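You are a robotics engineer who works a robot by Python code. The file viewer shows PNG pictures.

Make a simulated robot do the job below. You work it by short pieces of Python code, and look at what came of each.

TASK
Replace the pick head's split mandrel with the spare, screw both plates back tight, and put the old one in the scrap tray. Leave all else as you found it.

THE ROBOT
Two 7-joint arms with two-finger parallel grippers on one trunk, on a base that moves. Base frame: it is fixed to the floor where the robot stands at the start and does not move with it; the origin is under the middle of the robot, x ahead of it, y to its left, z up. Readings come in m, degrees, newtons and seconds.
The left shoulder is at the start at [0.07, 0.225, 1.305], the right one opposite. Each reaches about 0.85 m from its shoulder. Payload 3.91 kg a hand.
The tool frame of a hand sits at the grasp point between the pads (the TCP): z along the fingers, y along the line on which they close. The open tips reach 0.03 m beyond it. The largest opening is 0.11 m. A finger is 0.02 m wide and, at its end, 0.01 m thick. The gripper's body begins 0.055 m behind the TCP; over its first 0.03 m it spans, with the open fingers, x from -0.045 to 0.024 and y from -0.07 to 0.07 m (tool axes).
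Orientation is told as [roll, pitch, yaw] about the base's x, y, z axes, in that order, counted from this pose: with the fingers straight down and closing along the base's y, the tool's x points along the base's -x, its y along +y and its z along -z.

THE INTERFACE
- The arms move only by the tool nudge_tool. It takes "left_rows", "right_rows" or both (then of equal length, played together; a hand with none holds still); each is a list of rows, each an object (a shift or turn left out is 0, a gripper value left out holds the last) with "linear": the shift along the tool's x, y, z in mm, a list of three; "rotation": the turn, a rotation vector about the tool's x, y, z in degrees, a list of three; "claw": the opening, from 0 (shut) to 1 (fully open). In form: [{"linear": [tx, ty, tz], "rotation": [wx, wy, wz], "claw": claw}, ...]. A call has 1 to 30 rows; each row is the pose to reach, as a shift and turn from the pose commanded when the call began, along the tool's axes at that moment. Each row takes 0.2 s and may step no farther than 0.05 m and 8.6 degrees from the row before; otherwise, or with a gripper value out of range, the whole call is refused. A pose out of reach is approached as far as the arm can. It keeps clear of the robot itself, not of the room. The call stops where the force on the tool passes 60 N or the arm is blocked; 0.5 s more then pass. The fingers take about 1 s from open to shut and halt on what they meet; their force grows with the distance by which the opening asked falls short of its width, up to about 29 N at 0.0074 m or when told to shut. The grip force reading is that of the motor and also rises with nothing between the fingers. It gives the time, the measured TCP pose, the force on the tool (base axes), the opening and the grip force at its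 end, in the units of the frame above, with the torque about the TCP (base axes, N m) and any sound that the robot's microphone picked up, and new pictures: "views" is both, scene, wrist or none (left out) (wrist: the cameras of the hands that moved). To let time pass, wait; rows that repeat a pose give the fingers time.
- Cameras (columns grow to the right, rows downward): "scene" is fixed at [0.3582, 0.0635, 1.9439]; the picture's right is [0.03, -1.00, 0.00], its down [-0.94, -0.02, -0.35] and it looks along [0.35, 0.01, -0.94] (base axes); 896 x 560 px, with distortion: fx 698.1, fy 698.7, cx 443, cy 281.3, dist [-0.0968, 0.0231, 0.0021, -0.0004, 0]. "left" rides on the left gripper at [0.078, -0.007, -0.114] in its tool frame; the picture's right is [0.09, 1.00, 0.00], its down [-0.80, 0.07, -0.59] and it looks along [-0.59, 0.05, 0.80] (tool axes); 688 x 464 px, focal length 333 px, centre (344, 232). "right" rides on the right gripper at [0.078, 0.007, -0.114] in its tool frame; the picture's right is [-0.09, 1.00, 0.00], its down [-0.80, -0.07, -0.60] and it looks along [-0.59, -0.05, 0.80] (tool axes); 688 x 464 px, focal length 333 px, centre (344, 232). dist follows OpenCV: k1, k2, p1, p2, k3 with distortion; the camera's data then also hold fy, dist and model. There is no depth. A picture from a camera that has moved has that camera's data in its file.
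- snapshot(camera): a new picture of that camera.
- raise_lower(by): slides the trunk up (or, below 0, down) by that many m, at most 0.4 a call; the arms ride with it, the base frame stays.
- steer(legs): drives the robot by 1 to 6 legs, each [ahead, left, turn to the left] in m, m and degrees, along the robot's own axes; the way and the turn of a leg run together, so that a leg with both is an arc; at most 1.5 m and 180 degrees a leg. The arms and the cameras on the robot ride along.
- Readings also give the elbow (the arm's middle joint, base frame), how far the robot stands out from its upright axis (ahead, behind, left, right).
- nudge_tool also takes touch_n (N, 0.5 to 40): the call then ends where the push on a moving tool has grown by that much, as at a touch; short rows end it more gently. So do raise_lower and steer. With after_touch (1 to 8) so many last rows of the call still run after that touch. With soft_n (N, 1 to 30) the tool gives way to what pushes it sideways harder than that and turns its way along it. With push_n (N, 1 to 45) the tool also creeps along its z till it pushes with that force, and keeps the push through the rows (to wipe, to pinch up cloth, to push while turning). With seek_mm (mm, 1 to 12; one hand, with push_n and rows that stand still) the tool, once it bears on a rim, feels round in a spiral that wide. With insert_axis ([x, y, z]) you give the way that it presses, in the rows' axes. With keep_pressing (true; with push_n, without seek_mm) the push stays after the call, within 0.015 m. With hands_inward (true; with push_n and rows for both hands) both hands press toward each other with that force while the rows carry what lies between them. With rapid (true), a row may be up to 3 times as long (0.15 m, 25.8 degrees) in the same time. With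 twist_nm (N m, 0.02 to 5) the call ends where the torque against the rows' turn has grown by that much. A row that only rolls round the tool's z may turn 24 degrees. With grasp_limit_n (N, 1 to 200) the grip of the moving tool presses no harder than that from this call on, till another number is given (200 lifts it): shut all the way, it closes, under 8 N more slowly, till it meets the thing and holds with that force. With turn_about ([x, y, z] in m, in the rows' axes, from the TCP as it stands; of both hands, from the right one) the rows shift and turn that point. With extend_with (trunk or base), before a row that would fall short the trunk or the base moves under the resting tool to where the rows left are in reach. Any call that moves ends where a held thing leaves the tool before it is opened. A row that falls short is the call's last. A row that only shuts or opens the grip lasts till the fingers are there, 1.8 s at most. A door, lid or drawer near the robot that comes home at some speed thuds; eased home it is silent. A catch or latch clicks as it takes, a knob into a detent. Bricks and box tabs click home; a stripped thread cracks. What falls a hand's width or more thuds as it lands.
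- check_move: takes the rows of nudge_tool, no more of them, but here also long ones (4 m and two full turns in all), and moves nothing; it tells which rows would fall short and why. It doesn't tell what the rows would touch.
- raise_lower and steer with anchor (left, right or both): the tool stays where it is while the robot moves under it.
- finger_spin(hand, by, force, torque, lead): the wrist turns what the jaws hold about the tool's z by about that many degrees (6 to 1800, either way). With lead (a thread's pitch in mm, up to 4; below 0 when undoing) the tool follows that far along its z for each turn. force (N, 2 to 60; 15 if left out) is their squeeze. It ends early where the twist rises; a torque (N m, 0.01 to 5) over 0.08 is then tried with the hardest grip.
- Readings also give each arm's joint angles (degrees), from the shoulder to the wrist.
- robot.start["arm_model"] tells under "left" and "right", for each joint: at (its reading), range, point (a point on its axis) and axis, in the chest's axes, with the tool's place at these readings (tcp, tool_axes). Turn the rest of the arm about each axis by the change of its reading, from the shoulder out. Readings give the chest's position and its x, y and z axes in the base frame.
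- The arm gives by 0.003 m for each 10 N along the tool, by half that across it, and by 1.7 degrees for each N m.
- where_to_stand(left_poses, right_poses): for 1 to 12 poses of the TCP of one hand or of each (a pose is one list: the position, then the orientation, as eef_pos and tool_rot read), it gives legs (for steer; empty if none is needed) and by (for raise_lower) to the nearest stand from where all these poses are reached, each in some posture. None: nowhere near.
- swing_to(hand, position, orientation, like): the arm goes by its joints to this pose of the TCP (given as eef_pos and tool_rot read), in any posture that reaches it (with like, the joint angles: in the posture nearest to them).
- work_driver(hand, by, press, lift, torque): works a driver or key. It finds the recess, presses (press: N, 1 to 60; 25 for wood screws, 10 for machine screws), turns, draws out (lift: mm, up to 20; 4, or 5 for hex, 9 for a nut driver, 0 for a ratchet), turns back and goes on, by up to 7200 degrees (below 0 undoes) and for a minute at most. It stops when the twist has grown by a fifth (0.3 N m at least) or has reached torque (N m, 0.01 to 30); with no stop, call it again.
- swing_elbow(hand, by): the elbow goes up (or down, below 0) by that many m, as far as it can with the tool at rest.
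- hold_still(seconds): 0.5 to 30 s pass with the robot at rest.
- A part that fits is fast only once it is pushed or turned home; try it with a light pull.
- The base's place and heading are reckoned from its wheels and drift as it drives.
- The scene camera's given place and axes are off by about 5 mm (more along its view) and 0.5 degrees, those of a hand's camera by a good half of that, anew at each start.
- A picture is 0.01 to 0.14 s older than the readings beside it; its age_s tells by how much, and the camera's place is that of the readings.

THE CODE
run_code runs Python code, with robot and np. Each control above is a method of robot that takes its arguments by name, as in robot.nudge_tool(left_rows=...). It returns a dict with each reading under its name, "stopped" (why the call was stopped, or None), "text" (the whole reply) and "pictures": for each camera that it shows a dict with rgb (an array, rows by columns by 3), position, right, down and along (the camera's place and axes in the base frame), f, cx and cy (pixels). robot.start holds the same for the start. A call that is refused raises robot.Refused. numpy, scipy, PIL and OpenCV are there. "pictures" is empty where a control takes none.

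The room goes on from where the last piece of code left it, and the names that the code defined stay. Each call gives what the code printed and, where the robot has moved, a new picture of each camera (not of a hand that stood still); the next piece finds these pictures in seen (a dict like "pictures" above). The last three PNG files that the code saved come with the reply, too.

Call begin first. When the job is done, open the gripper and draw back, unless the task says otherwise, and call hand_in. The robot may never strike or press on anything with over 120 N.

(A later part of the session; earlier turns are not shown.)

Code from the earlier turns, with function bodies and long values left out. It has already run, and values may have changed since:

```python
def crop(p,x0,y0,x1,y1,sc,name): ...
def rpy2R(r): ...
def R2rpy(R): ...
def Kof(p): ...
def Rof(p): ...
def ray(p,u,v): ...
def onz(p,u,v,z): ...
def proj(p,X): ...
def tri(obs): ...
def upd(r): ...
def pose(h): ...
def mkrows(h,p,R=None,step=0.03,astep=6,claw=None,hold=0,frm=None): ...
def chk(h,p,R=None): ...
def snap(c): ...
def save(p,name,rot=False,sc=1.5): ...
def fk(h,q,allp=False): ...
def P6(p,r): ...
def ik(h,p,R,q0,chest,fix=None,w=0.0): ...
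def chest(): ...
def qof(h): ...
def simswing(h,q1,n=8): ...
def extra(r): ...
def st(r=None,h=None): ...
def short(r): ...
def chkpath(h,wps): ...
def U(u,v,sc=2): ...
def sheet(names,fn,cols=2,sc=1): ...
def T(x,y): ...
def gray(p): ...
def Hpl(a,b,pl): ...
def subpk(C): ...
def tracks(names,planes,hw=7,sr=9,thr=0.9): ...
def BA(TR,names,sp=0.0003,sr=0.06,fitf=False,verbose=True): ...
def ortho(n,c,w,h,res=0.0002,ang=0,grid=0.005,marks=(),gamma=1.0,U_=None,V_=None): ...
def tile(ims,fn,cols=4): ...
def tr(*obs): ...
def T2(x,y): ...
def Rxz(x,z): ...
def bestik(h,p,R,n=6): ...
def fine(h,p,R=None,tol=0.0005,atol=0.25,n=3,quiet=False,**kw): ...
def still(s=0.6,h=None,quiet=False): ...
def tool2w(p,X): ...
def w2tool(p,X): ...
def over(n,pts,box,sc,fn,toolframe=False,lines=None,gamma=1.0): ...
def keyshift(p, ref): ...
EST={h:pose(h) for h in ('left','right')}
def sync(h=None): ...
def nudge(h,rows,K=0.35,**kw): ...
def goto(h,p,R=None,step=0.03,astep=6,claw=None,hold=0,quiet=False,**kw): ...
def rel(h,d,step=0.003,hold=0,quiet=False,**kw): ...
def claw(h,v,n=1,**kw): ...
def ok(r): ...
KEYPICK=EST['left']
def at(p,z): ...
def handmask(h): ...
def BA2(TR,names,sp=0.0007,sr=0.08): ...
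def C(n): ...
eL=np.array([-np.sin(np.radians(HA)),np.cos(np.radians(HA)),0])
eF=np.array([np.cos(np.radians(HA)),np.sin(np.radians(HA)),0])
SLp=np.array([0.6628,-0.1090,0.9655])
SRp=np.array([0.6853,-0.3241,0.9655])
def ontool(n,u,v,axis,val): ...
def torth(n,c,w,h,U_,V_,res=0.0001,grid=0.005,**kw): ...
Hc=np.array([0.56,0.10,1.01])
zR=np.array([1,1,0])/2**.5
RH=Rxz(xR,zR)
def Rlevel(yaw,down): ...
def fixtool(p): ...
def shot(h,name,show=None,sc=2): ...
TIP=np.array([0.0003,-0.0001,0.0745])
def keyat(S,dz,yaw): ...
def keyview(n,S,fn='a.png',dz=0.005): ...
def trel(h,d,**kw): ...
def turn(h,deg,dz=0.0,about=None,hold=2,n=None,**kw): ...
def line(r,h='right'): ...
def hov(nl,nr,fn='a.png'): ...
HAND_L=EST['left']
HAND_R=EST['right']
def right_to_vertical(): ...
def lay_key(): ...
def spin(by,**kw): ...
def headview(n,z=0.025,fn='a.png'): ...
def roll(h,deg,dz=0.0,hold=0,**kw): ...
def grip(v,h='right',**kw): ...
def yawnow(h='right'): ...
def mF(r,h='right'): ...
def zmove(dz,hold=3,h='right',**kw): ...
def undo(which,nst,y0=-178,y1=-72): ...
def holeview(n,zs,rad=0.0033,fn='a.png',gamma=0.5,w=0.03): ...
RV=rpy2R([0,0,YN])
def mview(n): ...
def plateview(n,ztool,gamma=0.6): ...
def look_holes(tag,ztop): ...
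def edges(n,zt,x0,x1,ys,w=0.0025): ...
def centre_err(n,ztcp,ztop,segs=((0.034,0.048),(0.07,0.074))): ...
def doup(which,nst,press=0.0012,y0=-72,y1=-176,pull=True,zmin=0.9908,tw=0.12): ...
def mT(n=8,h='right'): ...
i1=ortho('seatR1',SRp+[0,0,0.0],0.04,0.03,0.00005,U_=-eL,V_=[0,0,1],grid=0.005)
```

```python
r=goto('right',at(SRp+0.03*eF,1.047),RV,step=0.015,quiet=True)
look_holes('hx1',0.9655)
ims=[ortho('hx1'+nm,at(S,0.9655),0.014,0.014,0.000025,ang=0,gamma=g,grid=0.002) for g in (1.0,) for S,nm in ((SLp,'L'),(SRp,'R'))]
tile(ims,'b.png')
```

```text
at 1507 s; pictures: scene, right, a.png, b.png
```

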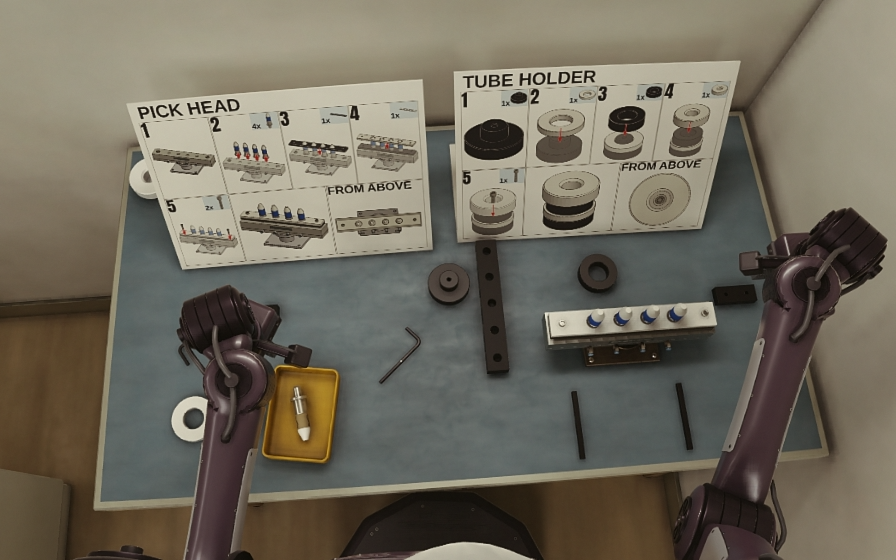

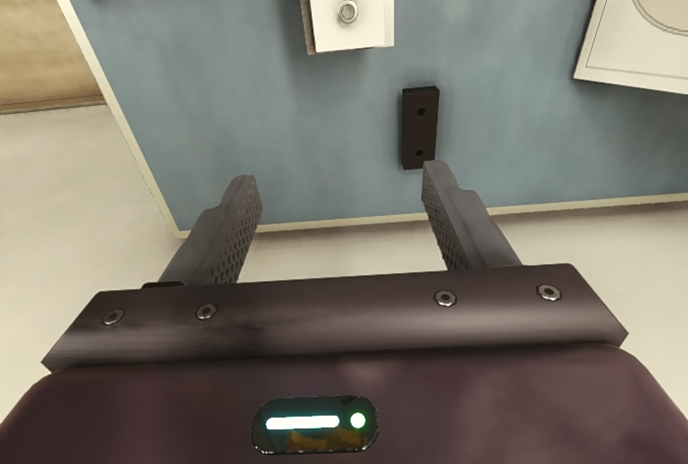

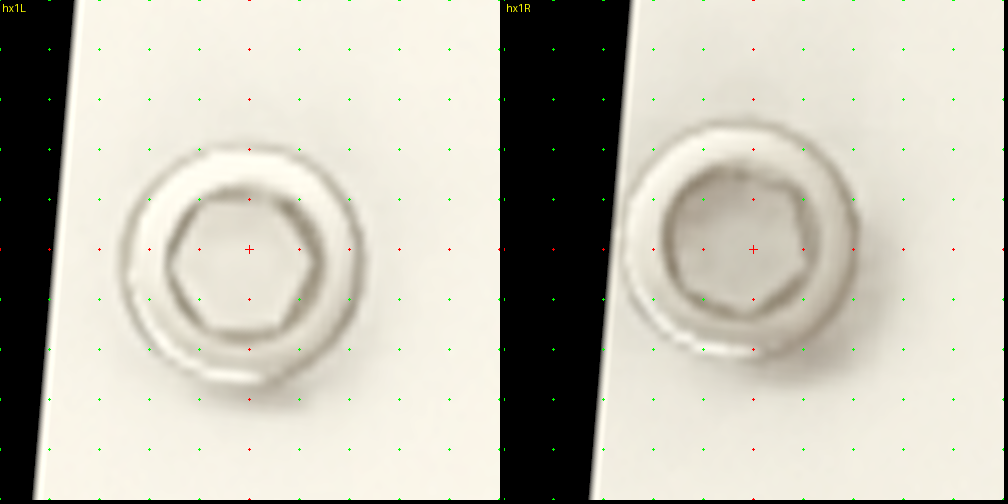

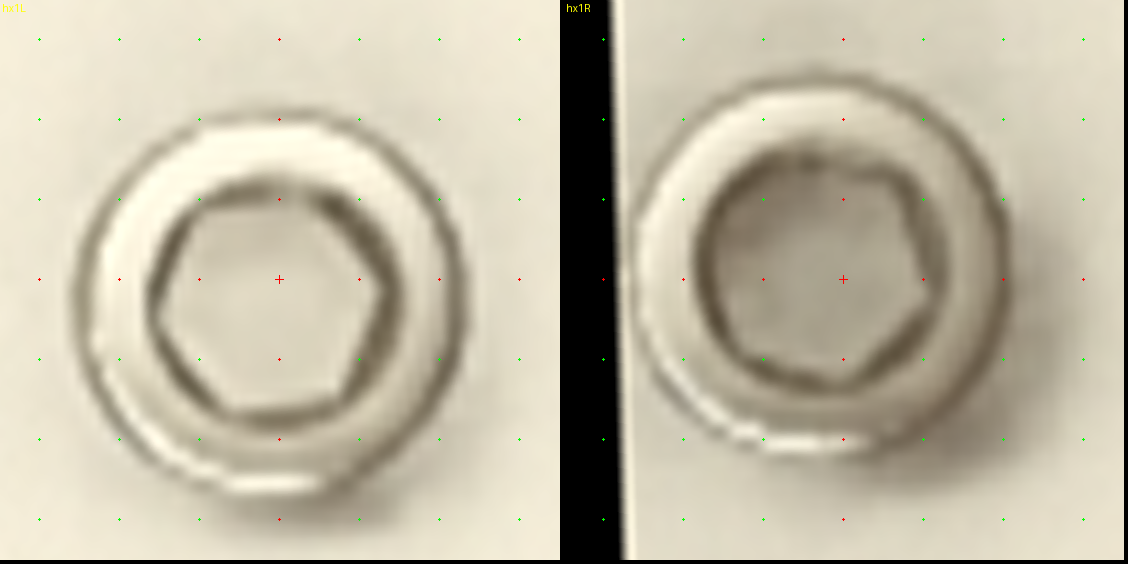

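```python
print(KEYPICK[0],R2rpy(KEYPICK[1]) if np.ndim(KEYPICK[1])==2 else KEYPICK[1]); print(HAND_L, HAND_R, Hc, zR)
r=goto('right',at(SRp-0.06*eF,1.055),RV,step=0.02,quiet=True,claw=0.25)
r=goto('right',[0.57,-0.17,1.055],[0,0,-95],step=0.025)
r=goto('left',[0.60,0.2,0.99],[0,0,95],step=0.02,claw=0.22,quiet=True)
r=goto('left',KEYPICK[0]+[0,0,0.06],[0,0,115],step=0.015,astep=5,quiet=True)
r=goto('left',KEYPICK[0]+[0,0,0.015],KEYPICK[1],step=0.01,astep=5,hold=2)
still(0.5,quiet=True); p=shot('left','kp1')
torth('kp1',[0.02,0,p['tcp'][2]-0.8625],0.06,0.13,[0,1,0],[1,0,0],res=0.00015).save('a.png')
```

```text
[0.6034 0.1472 0.8921] [ -0.135   0.2   138.7  ]
(array([0.6127, 0.1492, 1.0367]), array([[-0.7067, -0.7075, -0.0022],
       [-0.7075,  0.7067, -0.0029],
       [ 0.0035, -0.0005, -1.    ]])) (array([0.5764, 0.1132, 1.0085]), array([[-0.7077, -0.0028,  0.7065],
       [ 0.7065,  0.0019,  0.7077],
       [-0.0033,  1.    ,  0.0006]])) [0.56 0.1  1.01] [0.7071 0.7071 0.    ]
right [0.5706, -0.1689, 1.0556] [0.0, -0.2, -95.4] F [0.8, -0.2, -0.5] T [0.0, 0.02, 0.02] w 0.0272 gf 0.1 q [-11, 16, -15, 123, 35, -111, 80]
left [0.6041, 0.1485, 0.9076] [0.0, 0.2, 138.5] F [0.6, -0.5, -0.8] T [-0.01, 0.01, 0.0] w 0.0239 gf 0.1 q [-2, -5, -27, 86, 56, -83, 109]
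at 1516 s; pictures: scene, right, left, a.png
```

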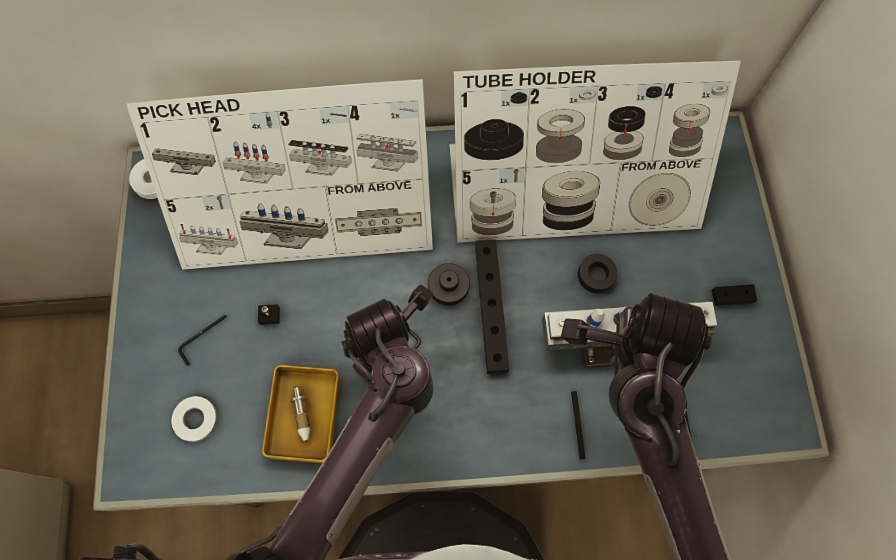

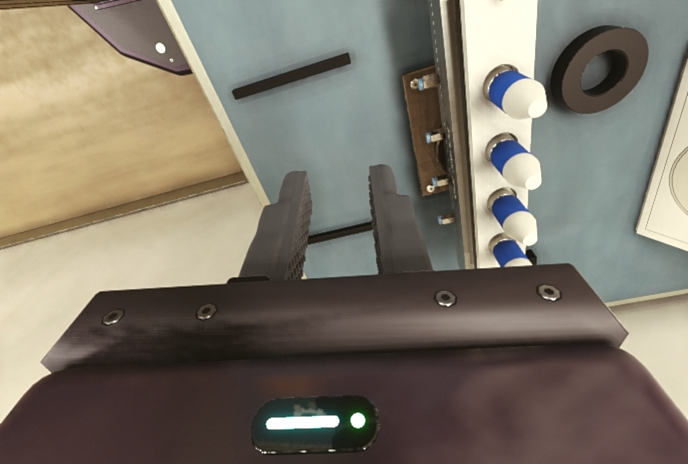

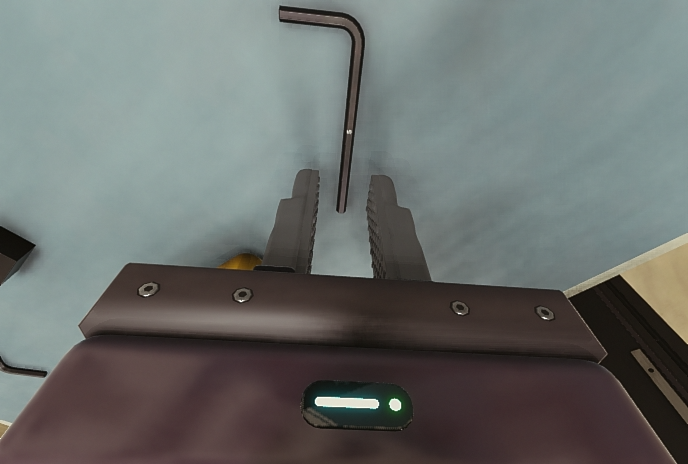

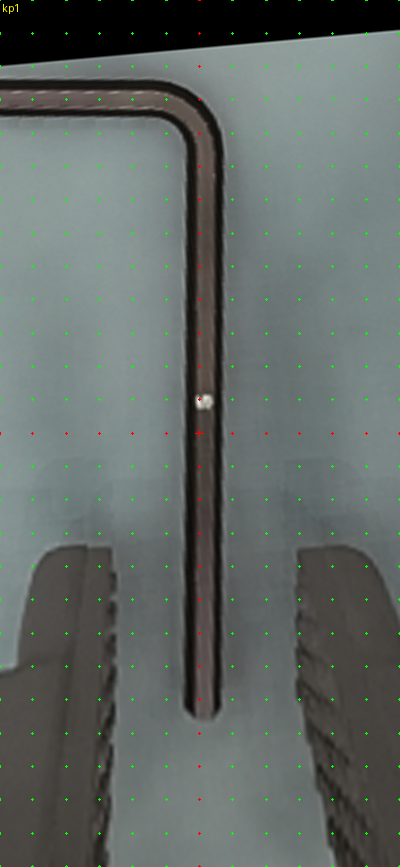

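```python
r=trel('left',[0.002,0.0006,0.008],hold=1)
r=rel('left',[0,0,-0.012],step=0.0006,touch_n=2.5)
r=rel('left',[0,0,0.001],hold=1)
KEYPICK2=(EST['left'][0].copy(),EST['left'][1].copy())
r=claw('left',0.0,grasp_limit_n=200)
r=rel('left',[0,0,0.02],step=0.004)
still(0.5,quiet=True); p=shot('left','kp2')
torth('kp2',[0.02,0,0.028],0.08,0.13,[0,1,0],[1,0,0],res=0.00015).save('a.png')
```

```text
left [0.6041, 0.1473, 0.8983] [0.0, 0.2, 138.5] F [0.2, 0.0, 0.2] T [0.0, -0.03, 0.02] w 0.0239 gf 0.1 q [-3, -7, -25, 85, 55, -81, 109]
left [0.6028, 0.145, 0.8887] [0.0, 0.2, 138.5] F [0.2, 1.4, 1.1] T [0.04, 0.02, -0.05] w 0.0239 gf 0.1 q [-3, -8, -23, 83, 53, -79, 109]
  >> stopped in row 19 (left hand): the force on the tool changed by as much as was asked; the commanded pose now lies on the row's line, as far along as the tool got
left [0.6043, 0.1447, 0.8895] [0.0, 0.2, 138.5] F [0.0, 0.3, 0.5] T [0.0, -0.04, -0.02] w 0.0239 gf 0.0 q [-3, -8, -24, 83, 54, -79, 109]
left [0.6044, 0.1444, 0.8894] [0.0, 0.1, 138.5] F [0.5, 0.1, 1.0] T [-0.04, -0.03, 0.0] w 0.0044 gf 29.3 q [-3, -8, -24, 83, 54, -80, 109]
left [0.6047, 0.1458, 0.9104] [0.0, 0.1, 138.5] F [0.3, 0.2, -1.5] T [-0.03, -0.01, 0.04] w 0.0044 gf 29.0 q [-2, -4, -28, 87, 58, -85, 109]
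at 1526 s; pictures: scene, left, a.png
```

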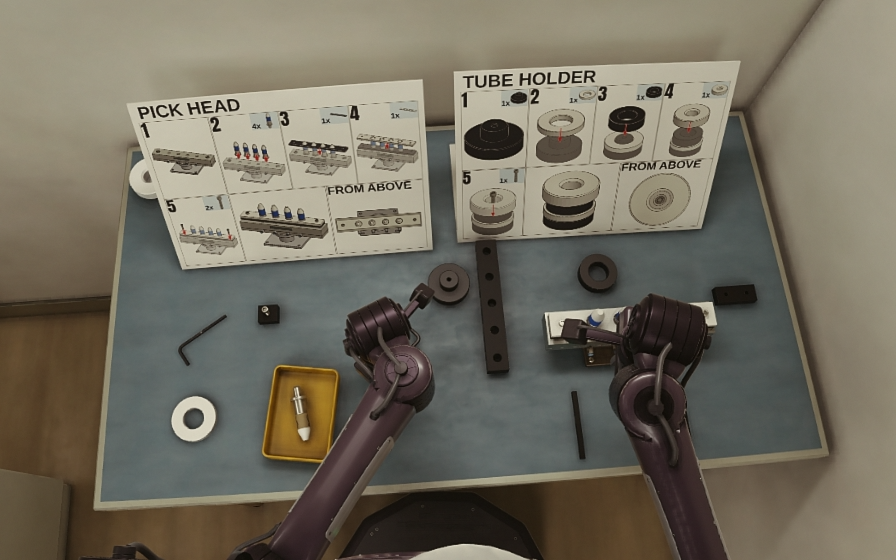

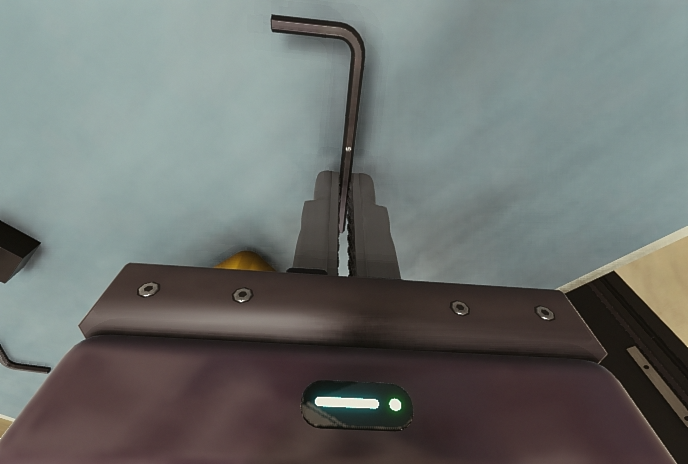

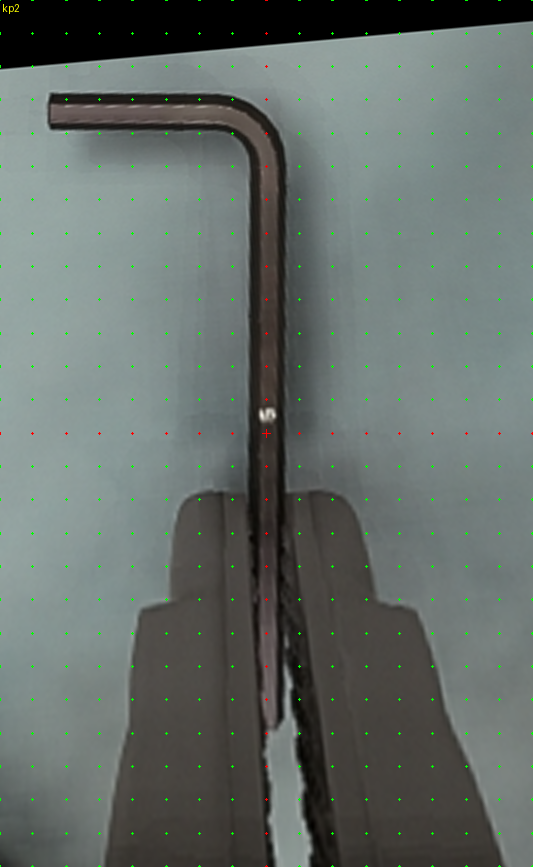

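```python
r=goto('left',KEYPICK[0]+[0,0,0.09],[0,0,95],step=0.015,astep=5,quiet=True)
r=goto('left',HAND_L[0],HAND_L[1],step=0.015,astep=5,hold=2)
for p_,R_ in [([0.55,-0.14,1.06],Rlevel(0,60)),([0.55,-0.10,1.07],Rlevel(10,30)),([0.53,-0.03,1.05],Rlevel(30,10)),(Hc-0.07*zR,RH)]:
    r=goto('right',p_,R_,claw=0.25,quiet=True)
    if not ok(r): break
st(r,'right')
r=goto('right',HAND_R[0]-0.045*zR,HAND_R[1],step=0.008,touch_n=3,hold=2)
still(0.5,quiet=True); shot('left','ho5l'); shot('right','ho5r'); hov('ho5l','ho5r')
```

```text
left [0.6125, 0.1487, 1.0357] [0.1, 0.2, 44.9] F [0.1, -0.5, -0.4] T [0.01, -0.01, 0.05] w 0.0044 gf 29.1 q [2, 7, -30, 109, 24, -108, 52]
right [0.5112, 0.05, 1.0109] [90.0, -0.1, -45.1] F [0.4, 0.2, -0.5] T [-0.02, -0.01, 0.02] w 0.0272 gf 0.1 q [-36, 19, -26, 101, -15, 27, 82]
right [0.5462, 0.0832, 1.0071] [90.0, -0.1, -45.2] F [-0.6, -0.1, 0.6] T [-0.01, 0.01, -0.02] w 0.0272 gf 0.1 q [-29, 14, -28, 97, -15, 24, 81]
at 1541 s; pictures: scene, right, left, a.png
```

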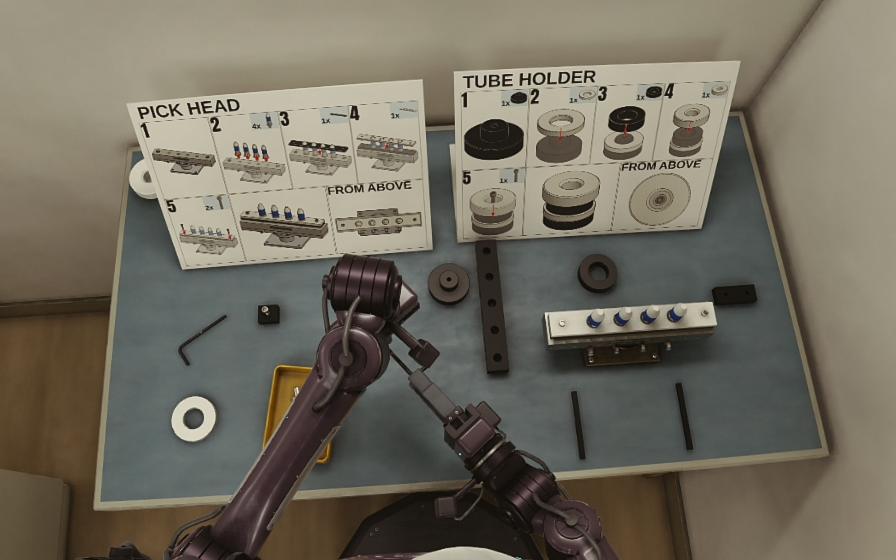

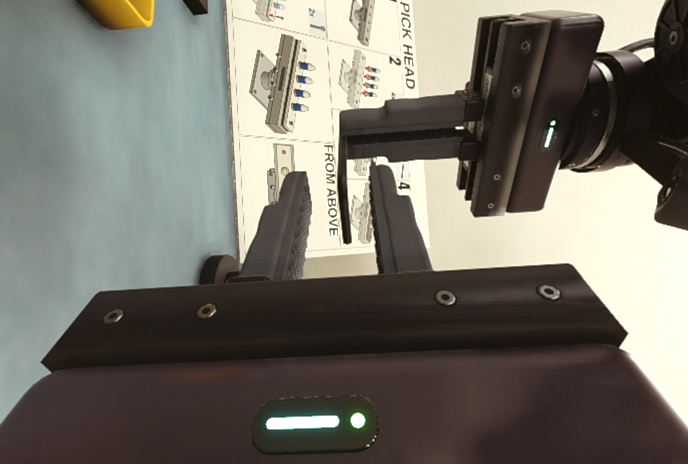

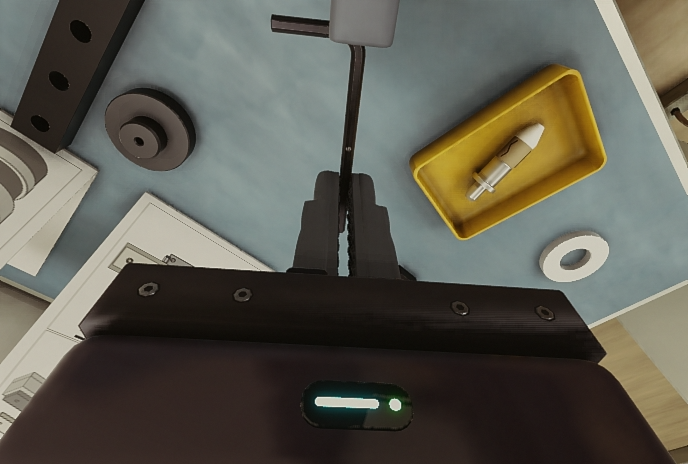

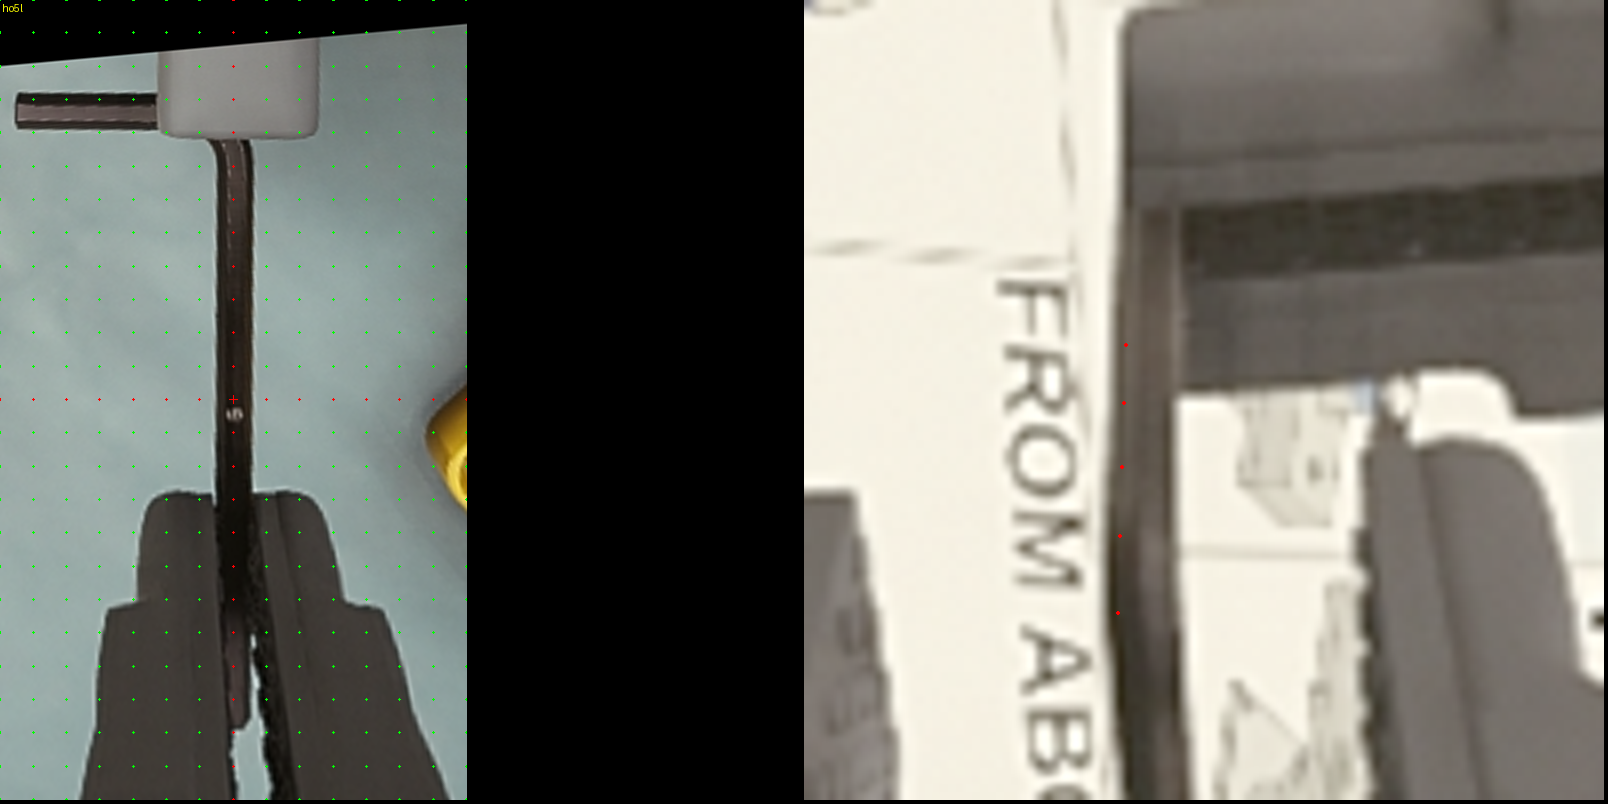

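```python
r=goto('right',HAND_R[0]+[0,0,0.0007],HAND_R[1],step=0.004,touch_n=3,hold=2)
still(0.5,quiet=True); shot('left','ho6l'); shot('right','ho6r'); hov('ho6l','ho6r')
```

```text
right [0.5763, 0.1142, 1.0099] [90.2, -0.3, -45.2] F [0.4, 0.1, -0.1] T [-0.02, 0.06, -0.03] w 0.0272 gf 0.0 q [-23, 9, -30, 93, -15, 21, 80]
at 1544 s; pictures: scene, right, a.png
```

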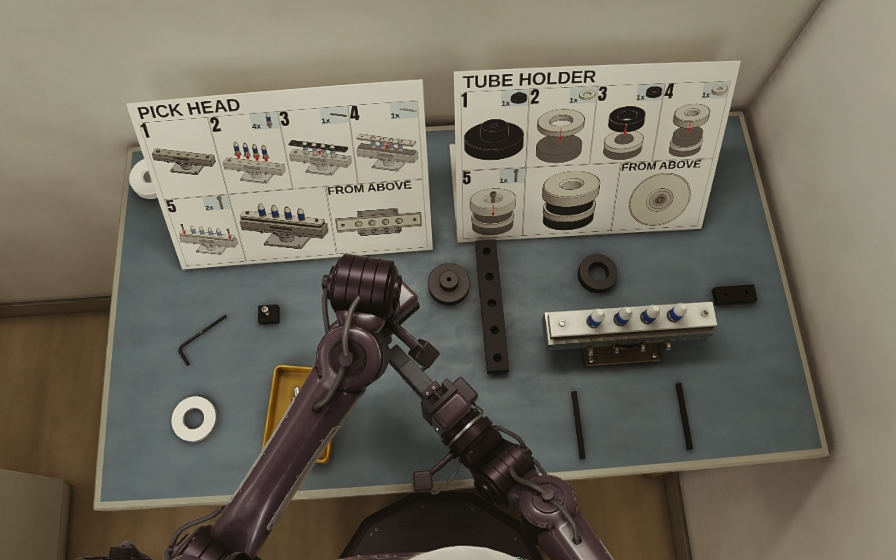

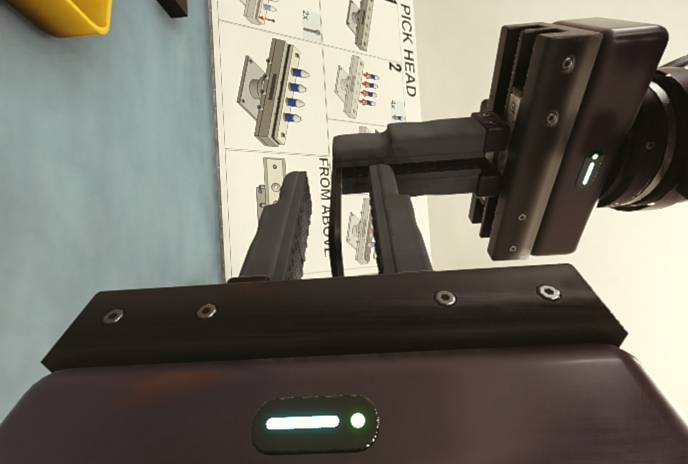

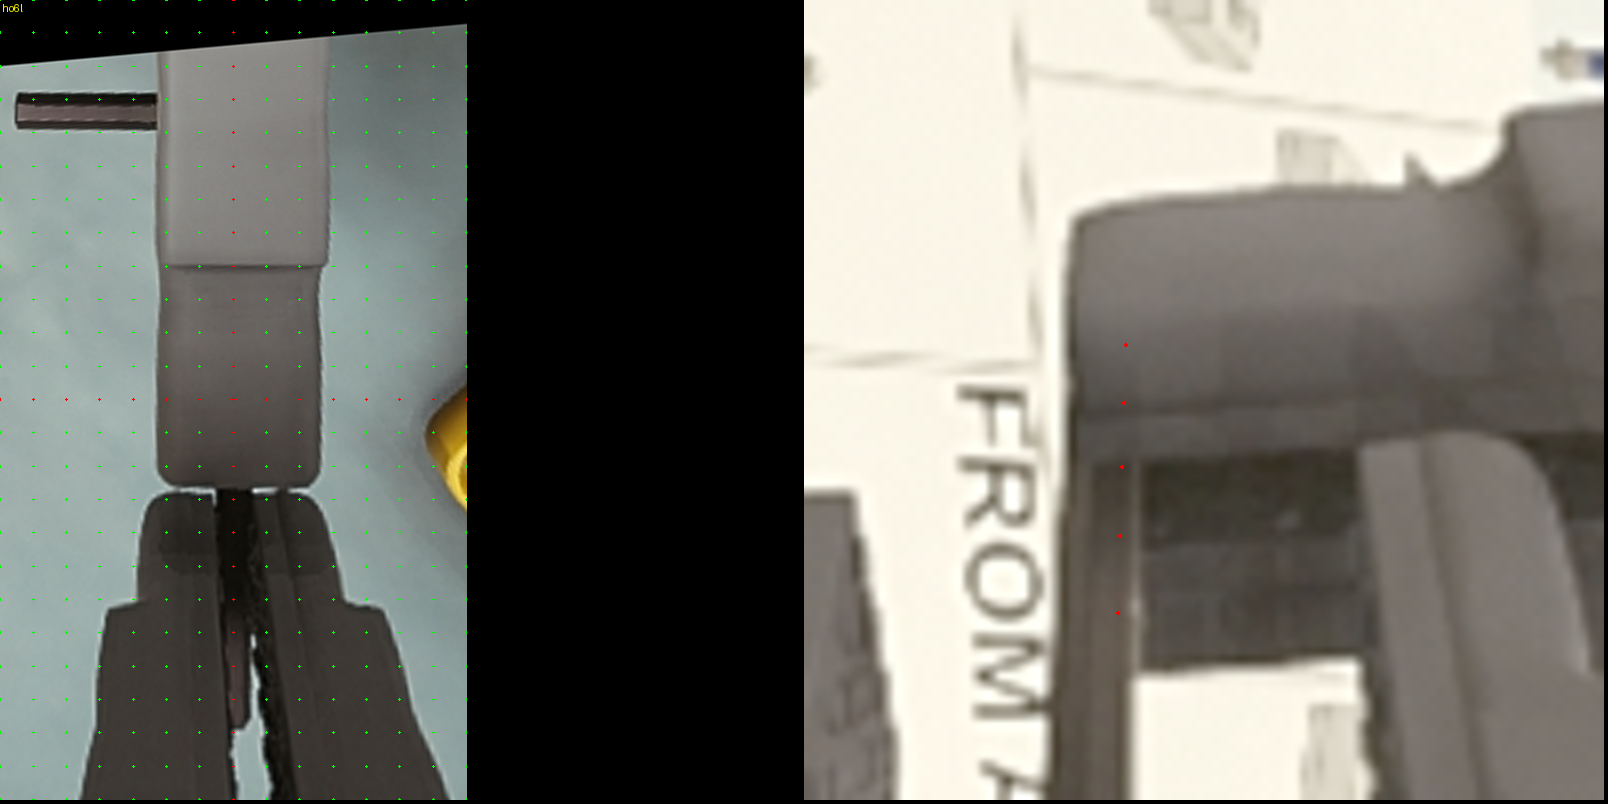

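```python
r=trel('right',[0.0003,-0.0011,0],hold=2,K=0)
r=claw('right',0.0,grasp_limit_n=200); st(r,'left')
r=claw('left',0.2)
r=rel('left',[0,0,0.015],step=0.003)
still(0.5,quiet=True); shot('left','ho7l'); shot('right','ho7r'); hov('ho7l','ho7r')
HAND_R2=(EST['right'][0].copy(),EST['right'][1].copy())
```

```text
right [0.5766, 0.1134, 1.0078] [90.2, -0.3, -45.2] F [0.5, 0.2, 0.0] T [-0.03, 0.03, 0.04] w 0.0272 gf 0.2 q [-23, 9, -30, 92, -15, 21, 80]
right [0.5761, 0.113, 1.0075] [90.2, -0.3, -44.9] F [0.6, -0.8, 0.7] T [-0.01, 0.03, 0.01] w 0.0045 gf 29.0 q [-23, 9, -30, 92, -15, 21, 80]
left [0.614, 0.1512, 1.0361] [0.0, 0.3, 45.1] F [0.1, -0.2, -0.6] T [0.03, 0.0, -0.01] w 0.0044 gf 29.1 q [2, 7, -30, 109, 24, -108, 52]
left [0.6141, 0.1512, 1.0365] [0.1, 0.3, 45.1] F [-0.4, -0.7, -0.2] T [-0.02, -0.01, 0.03] w 0.0215 gf 0.0 q [2, 7, -30, 109, 24, -108, 52]
left [0.6127, 0.1501, 1.052] [0.1, 0.3, 45.1] F [0.2, -0.2, 0.9] T [0.03, -0.02, -0.01] w 0.0215 gf 0.1 q [3, 8, -31, 110, 24, -111, 53]
at 1549 s; pictures: scene, right, left, a.png
```

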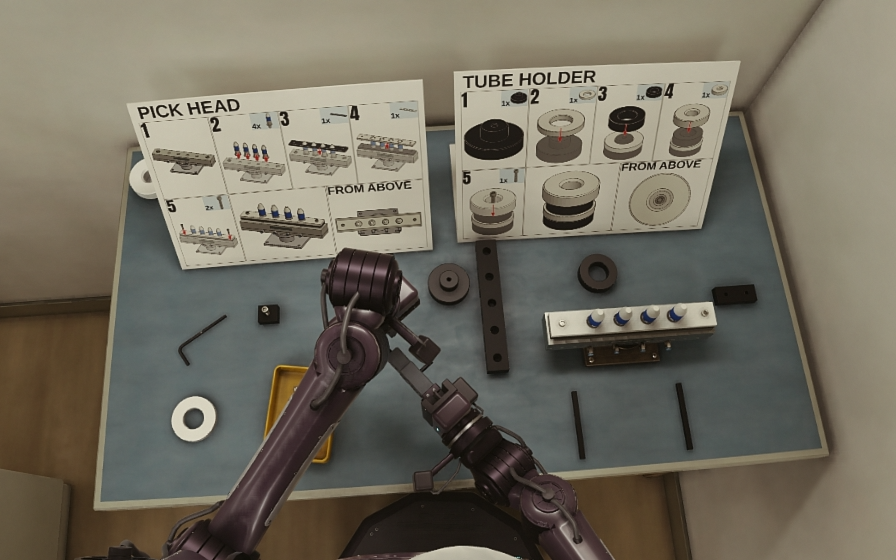

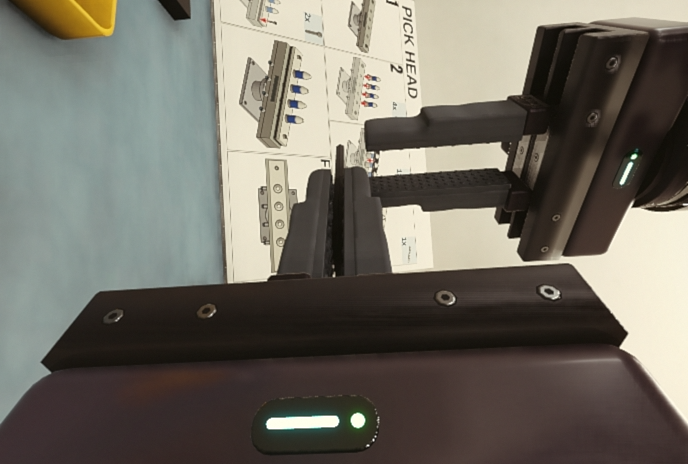

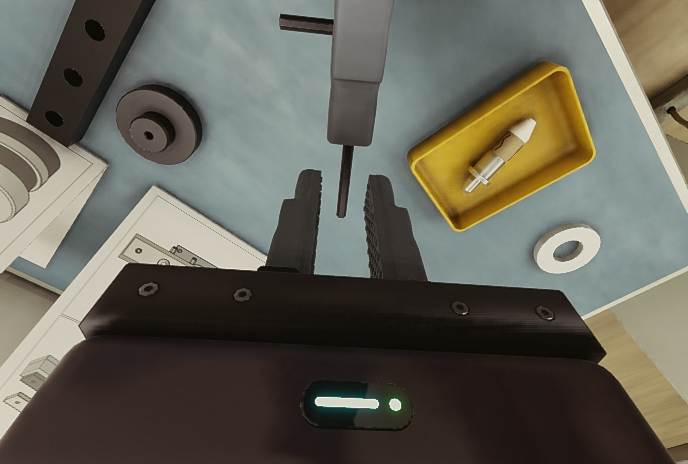

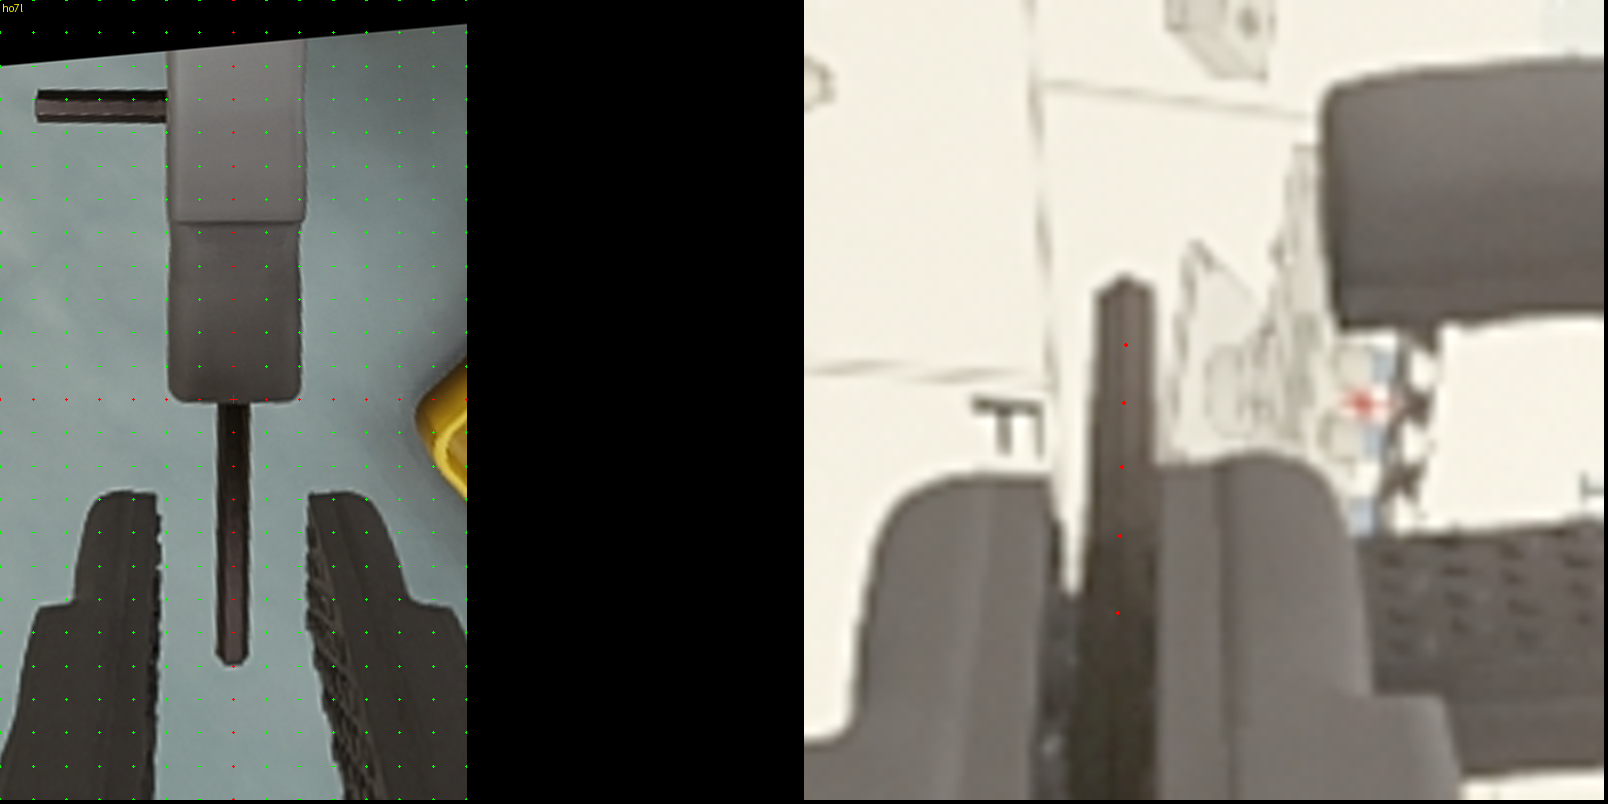

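```python
i1=torth('ho7r',TIP,0.03,0.03,[0,1,0],[1,0,0],res=0.00005,marks=[(0,0,0.0029)])
pl=C('ho7l'); pr=C('ho7r')
i2=ortho('ho7l',tool2w(pr,[0,0,0.04])[0],0.05,0.09,0.00012,U_=pr['Rt'][:,0],V_=-pr['Rt'][:,2])
tile([i1,i2],'a.png')
r=goto('left',[0.62,0.24,1.055],[0,0,50],step=0.015,quiet=True)
r=goto('left',[0.60,0.32,1.04],[0,0,60],step=0.02)
r=goto('right',Hc-0.07*zR,RH,step=0.015,quiet=True)
print(right_to_vertical())
```

```text
left [0.5978, 0.3221, 1.0406] [-0.2, -0.1, 60.1] F [-0.4, 0.1, 0.5] T [0.04, 0.01, 0.03] w 0.0215 gf 0.1 q [-9, 9, -3, 116, 28, -108, 37]
right [0.5909, -0.1302, 1.0506] [-0.2, 0.1, -100.1] F [0.5, 0.1, 0.0] T [0.02, 0.03, -0.03] w 0.0045 gf 29.1 q [0, 22, -30, 117, 53, -114, 82]
True
at 1561 s; pictures: scene, right, left, a.png
```

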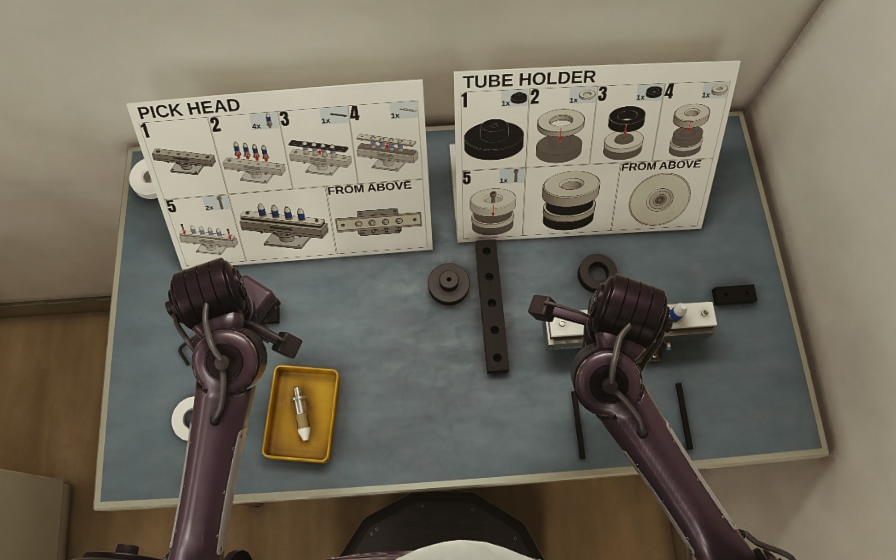

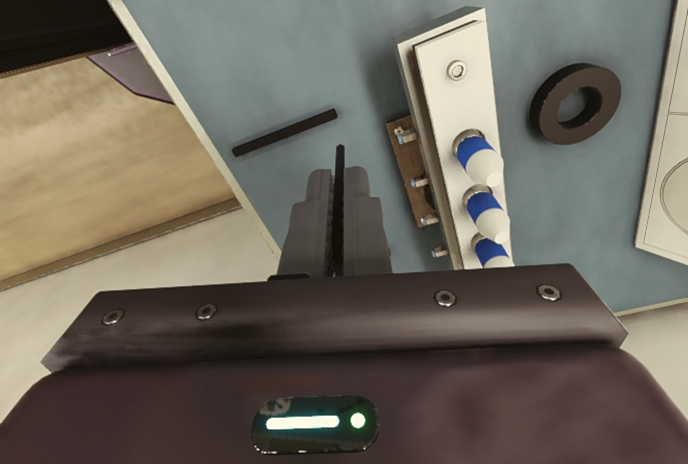

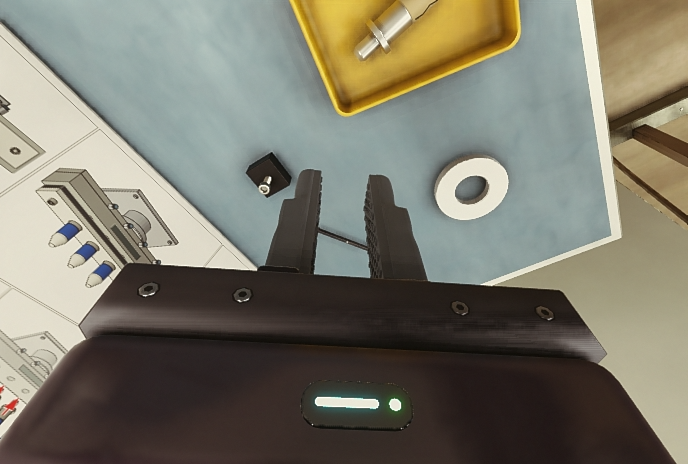

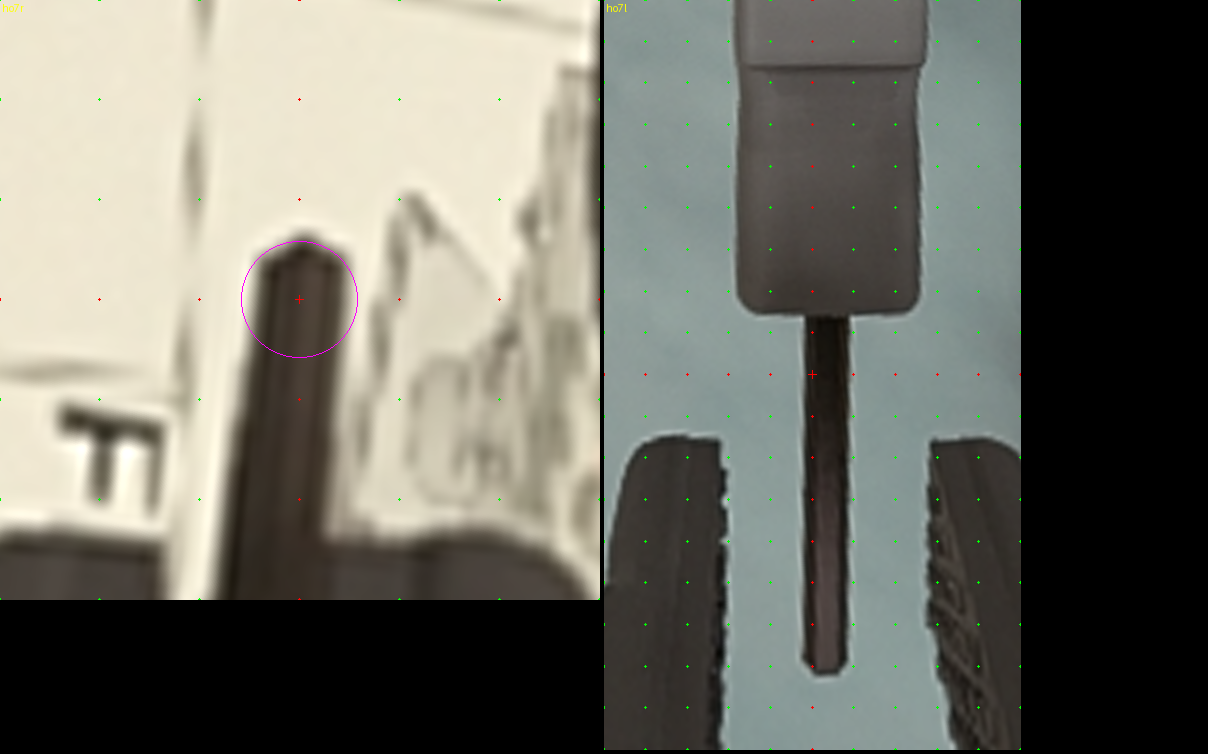

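```python
TIP=np.array([0.0003,0.0,0.075])
p_,R_=keyat(SLp,0.012,-83.6)
r=goto('right',p_-0.055*eF,R_,step=0.01,quiet=True)
r=goto('right',p_,R_,step=0.01,touch_n=4,quiet=True)
p_,R_=keyat(SLp,0.007,-83.6)
r=goto('right',p_,R_,step=0.002,touch_n=3,hold=2)
keyview('kv10',SLp,dz=0.007)
```

```text
right [0.663, -0.1104, 1.0481] [0.0, 0.2, -83.7] F [-0.4, -0.7, 0.0] T [0.03, -0.01, 0.01] w 0.0045 gf 28.8 q [10, 12, -27, 102, 45, -112, 66]
screw in tool by cam pose [0.6775 0.5287 7.4906] by est [ 0.2893 -0.0154  7.2108]
at 1567 s; pictures: scene, right, a.png
```

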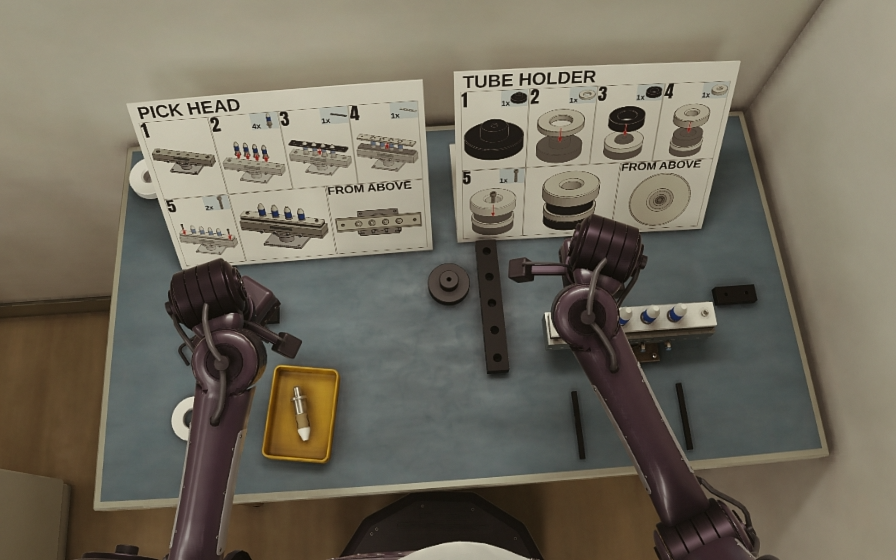

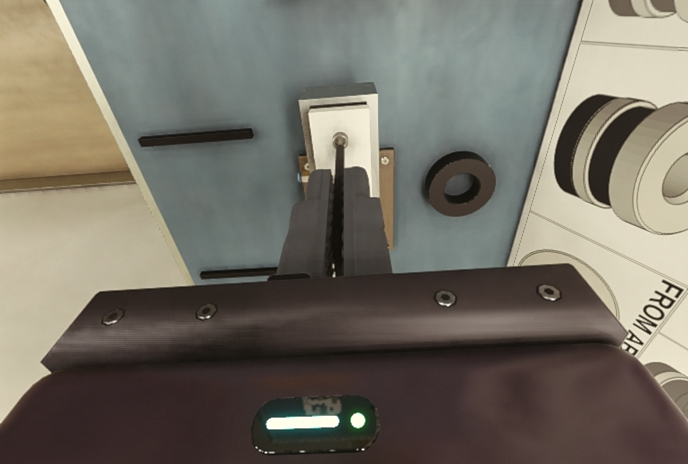

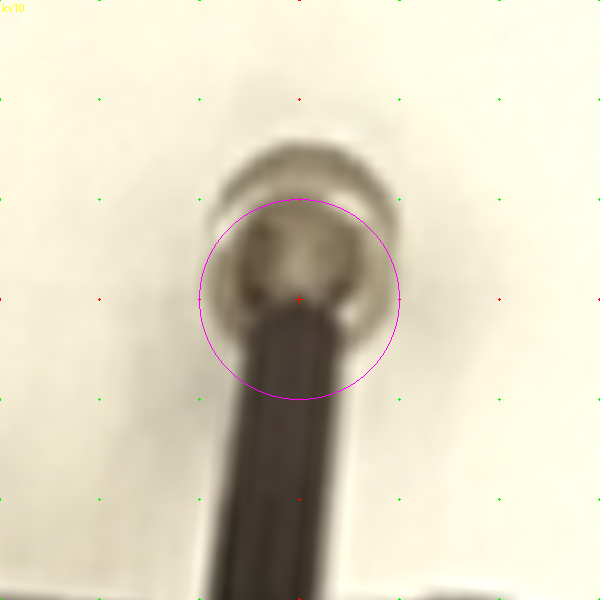

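```python
r=trel('right',[0.0010,0.0,0.004],hold=2,K=0)
keyview('kv11',SLp,dz=0.0033)
```

```text
right [0.6624, -0.1097, 1.0442] [0.0, 0.1, -83.7] F [-0.1, 1.1, -0.8] T [0.02, -0.03, -0.02] w 0.0045 gf 28.5 q [10, 12, -27, 102, 46, -111, 66]
screw in tool by cam pose [0.859  1.9776 2.878 ] by est [-0.7107 -0.0154  3.2108]
at 1568 s; pictures: scene, right, a.png
```

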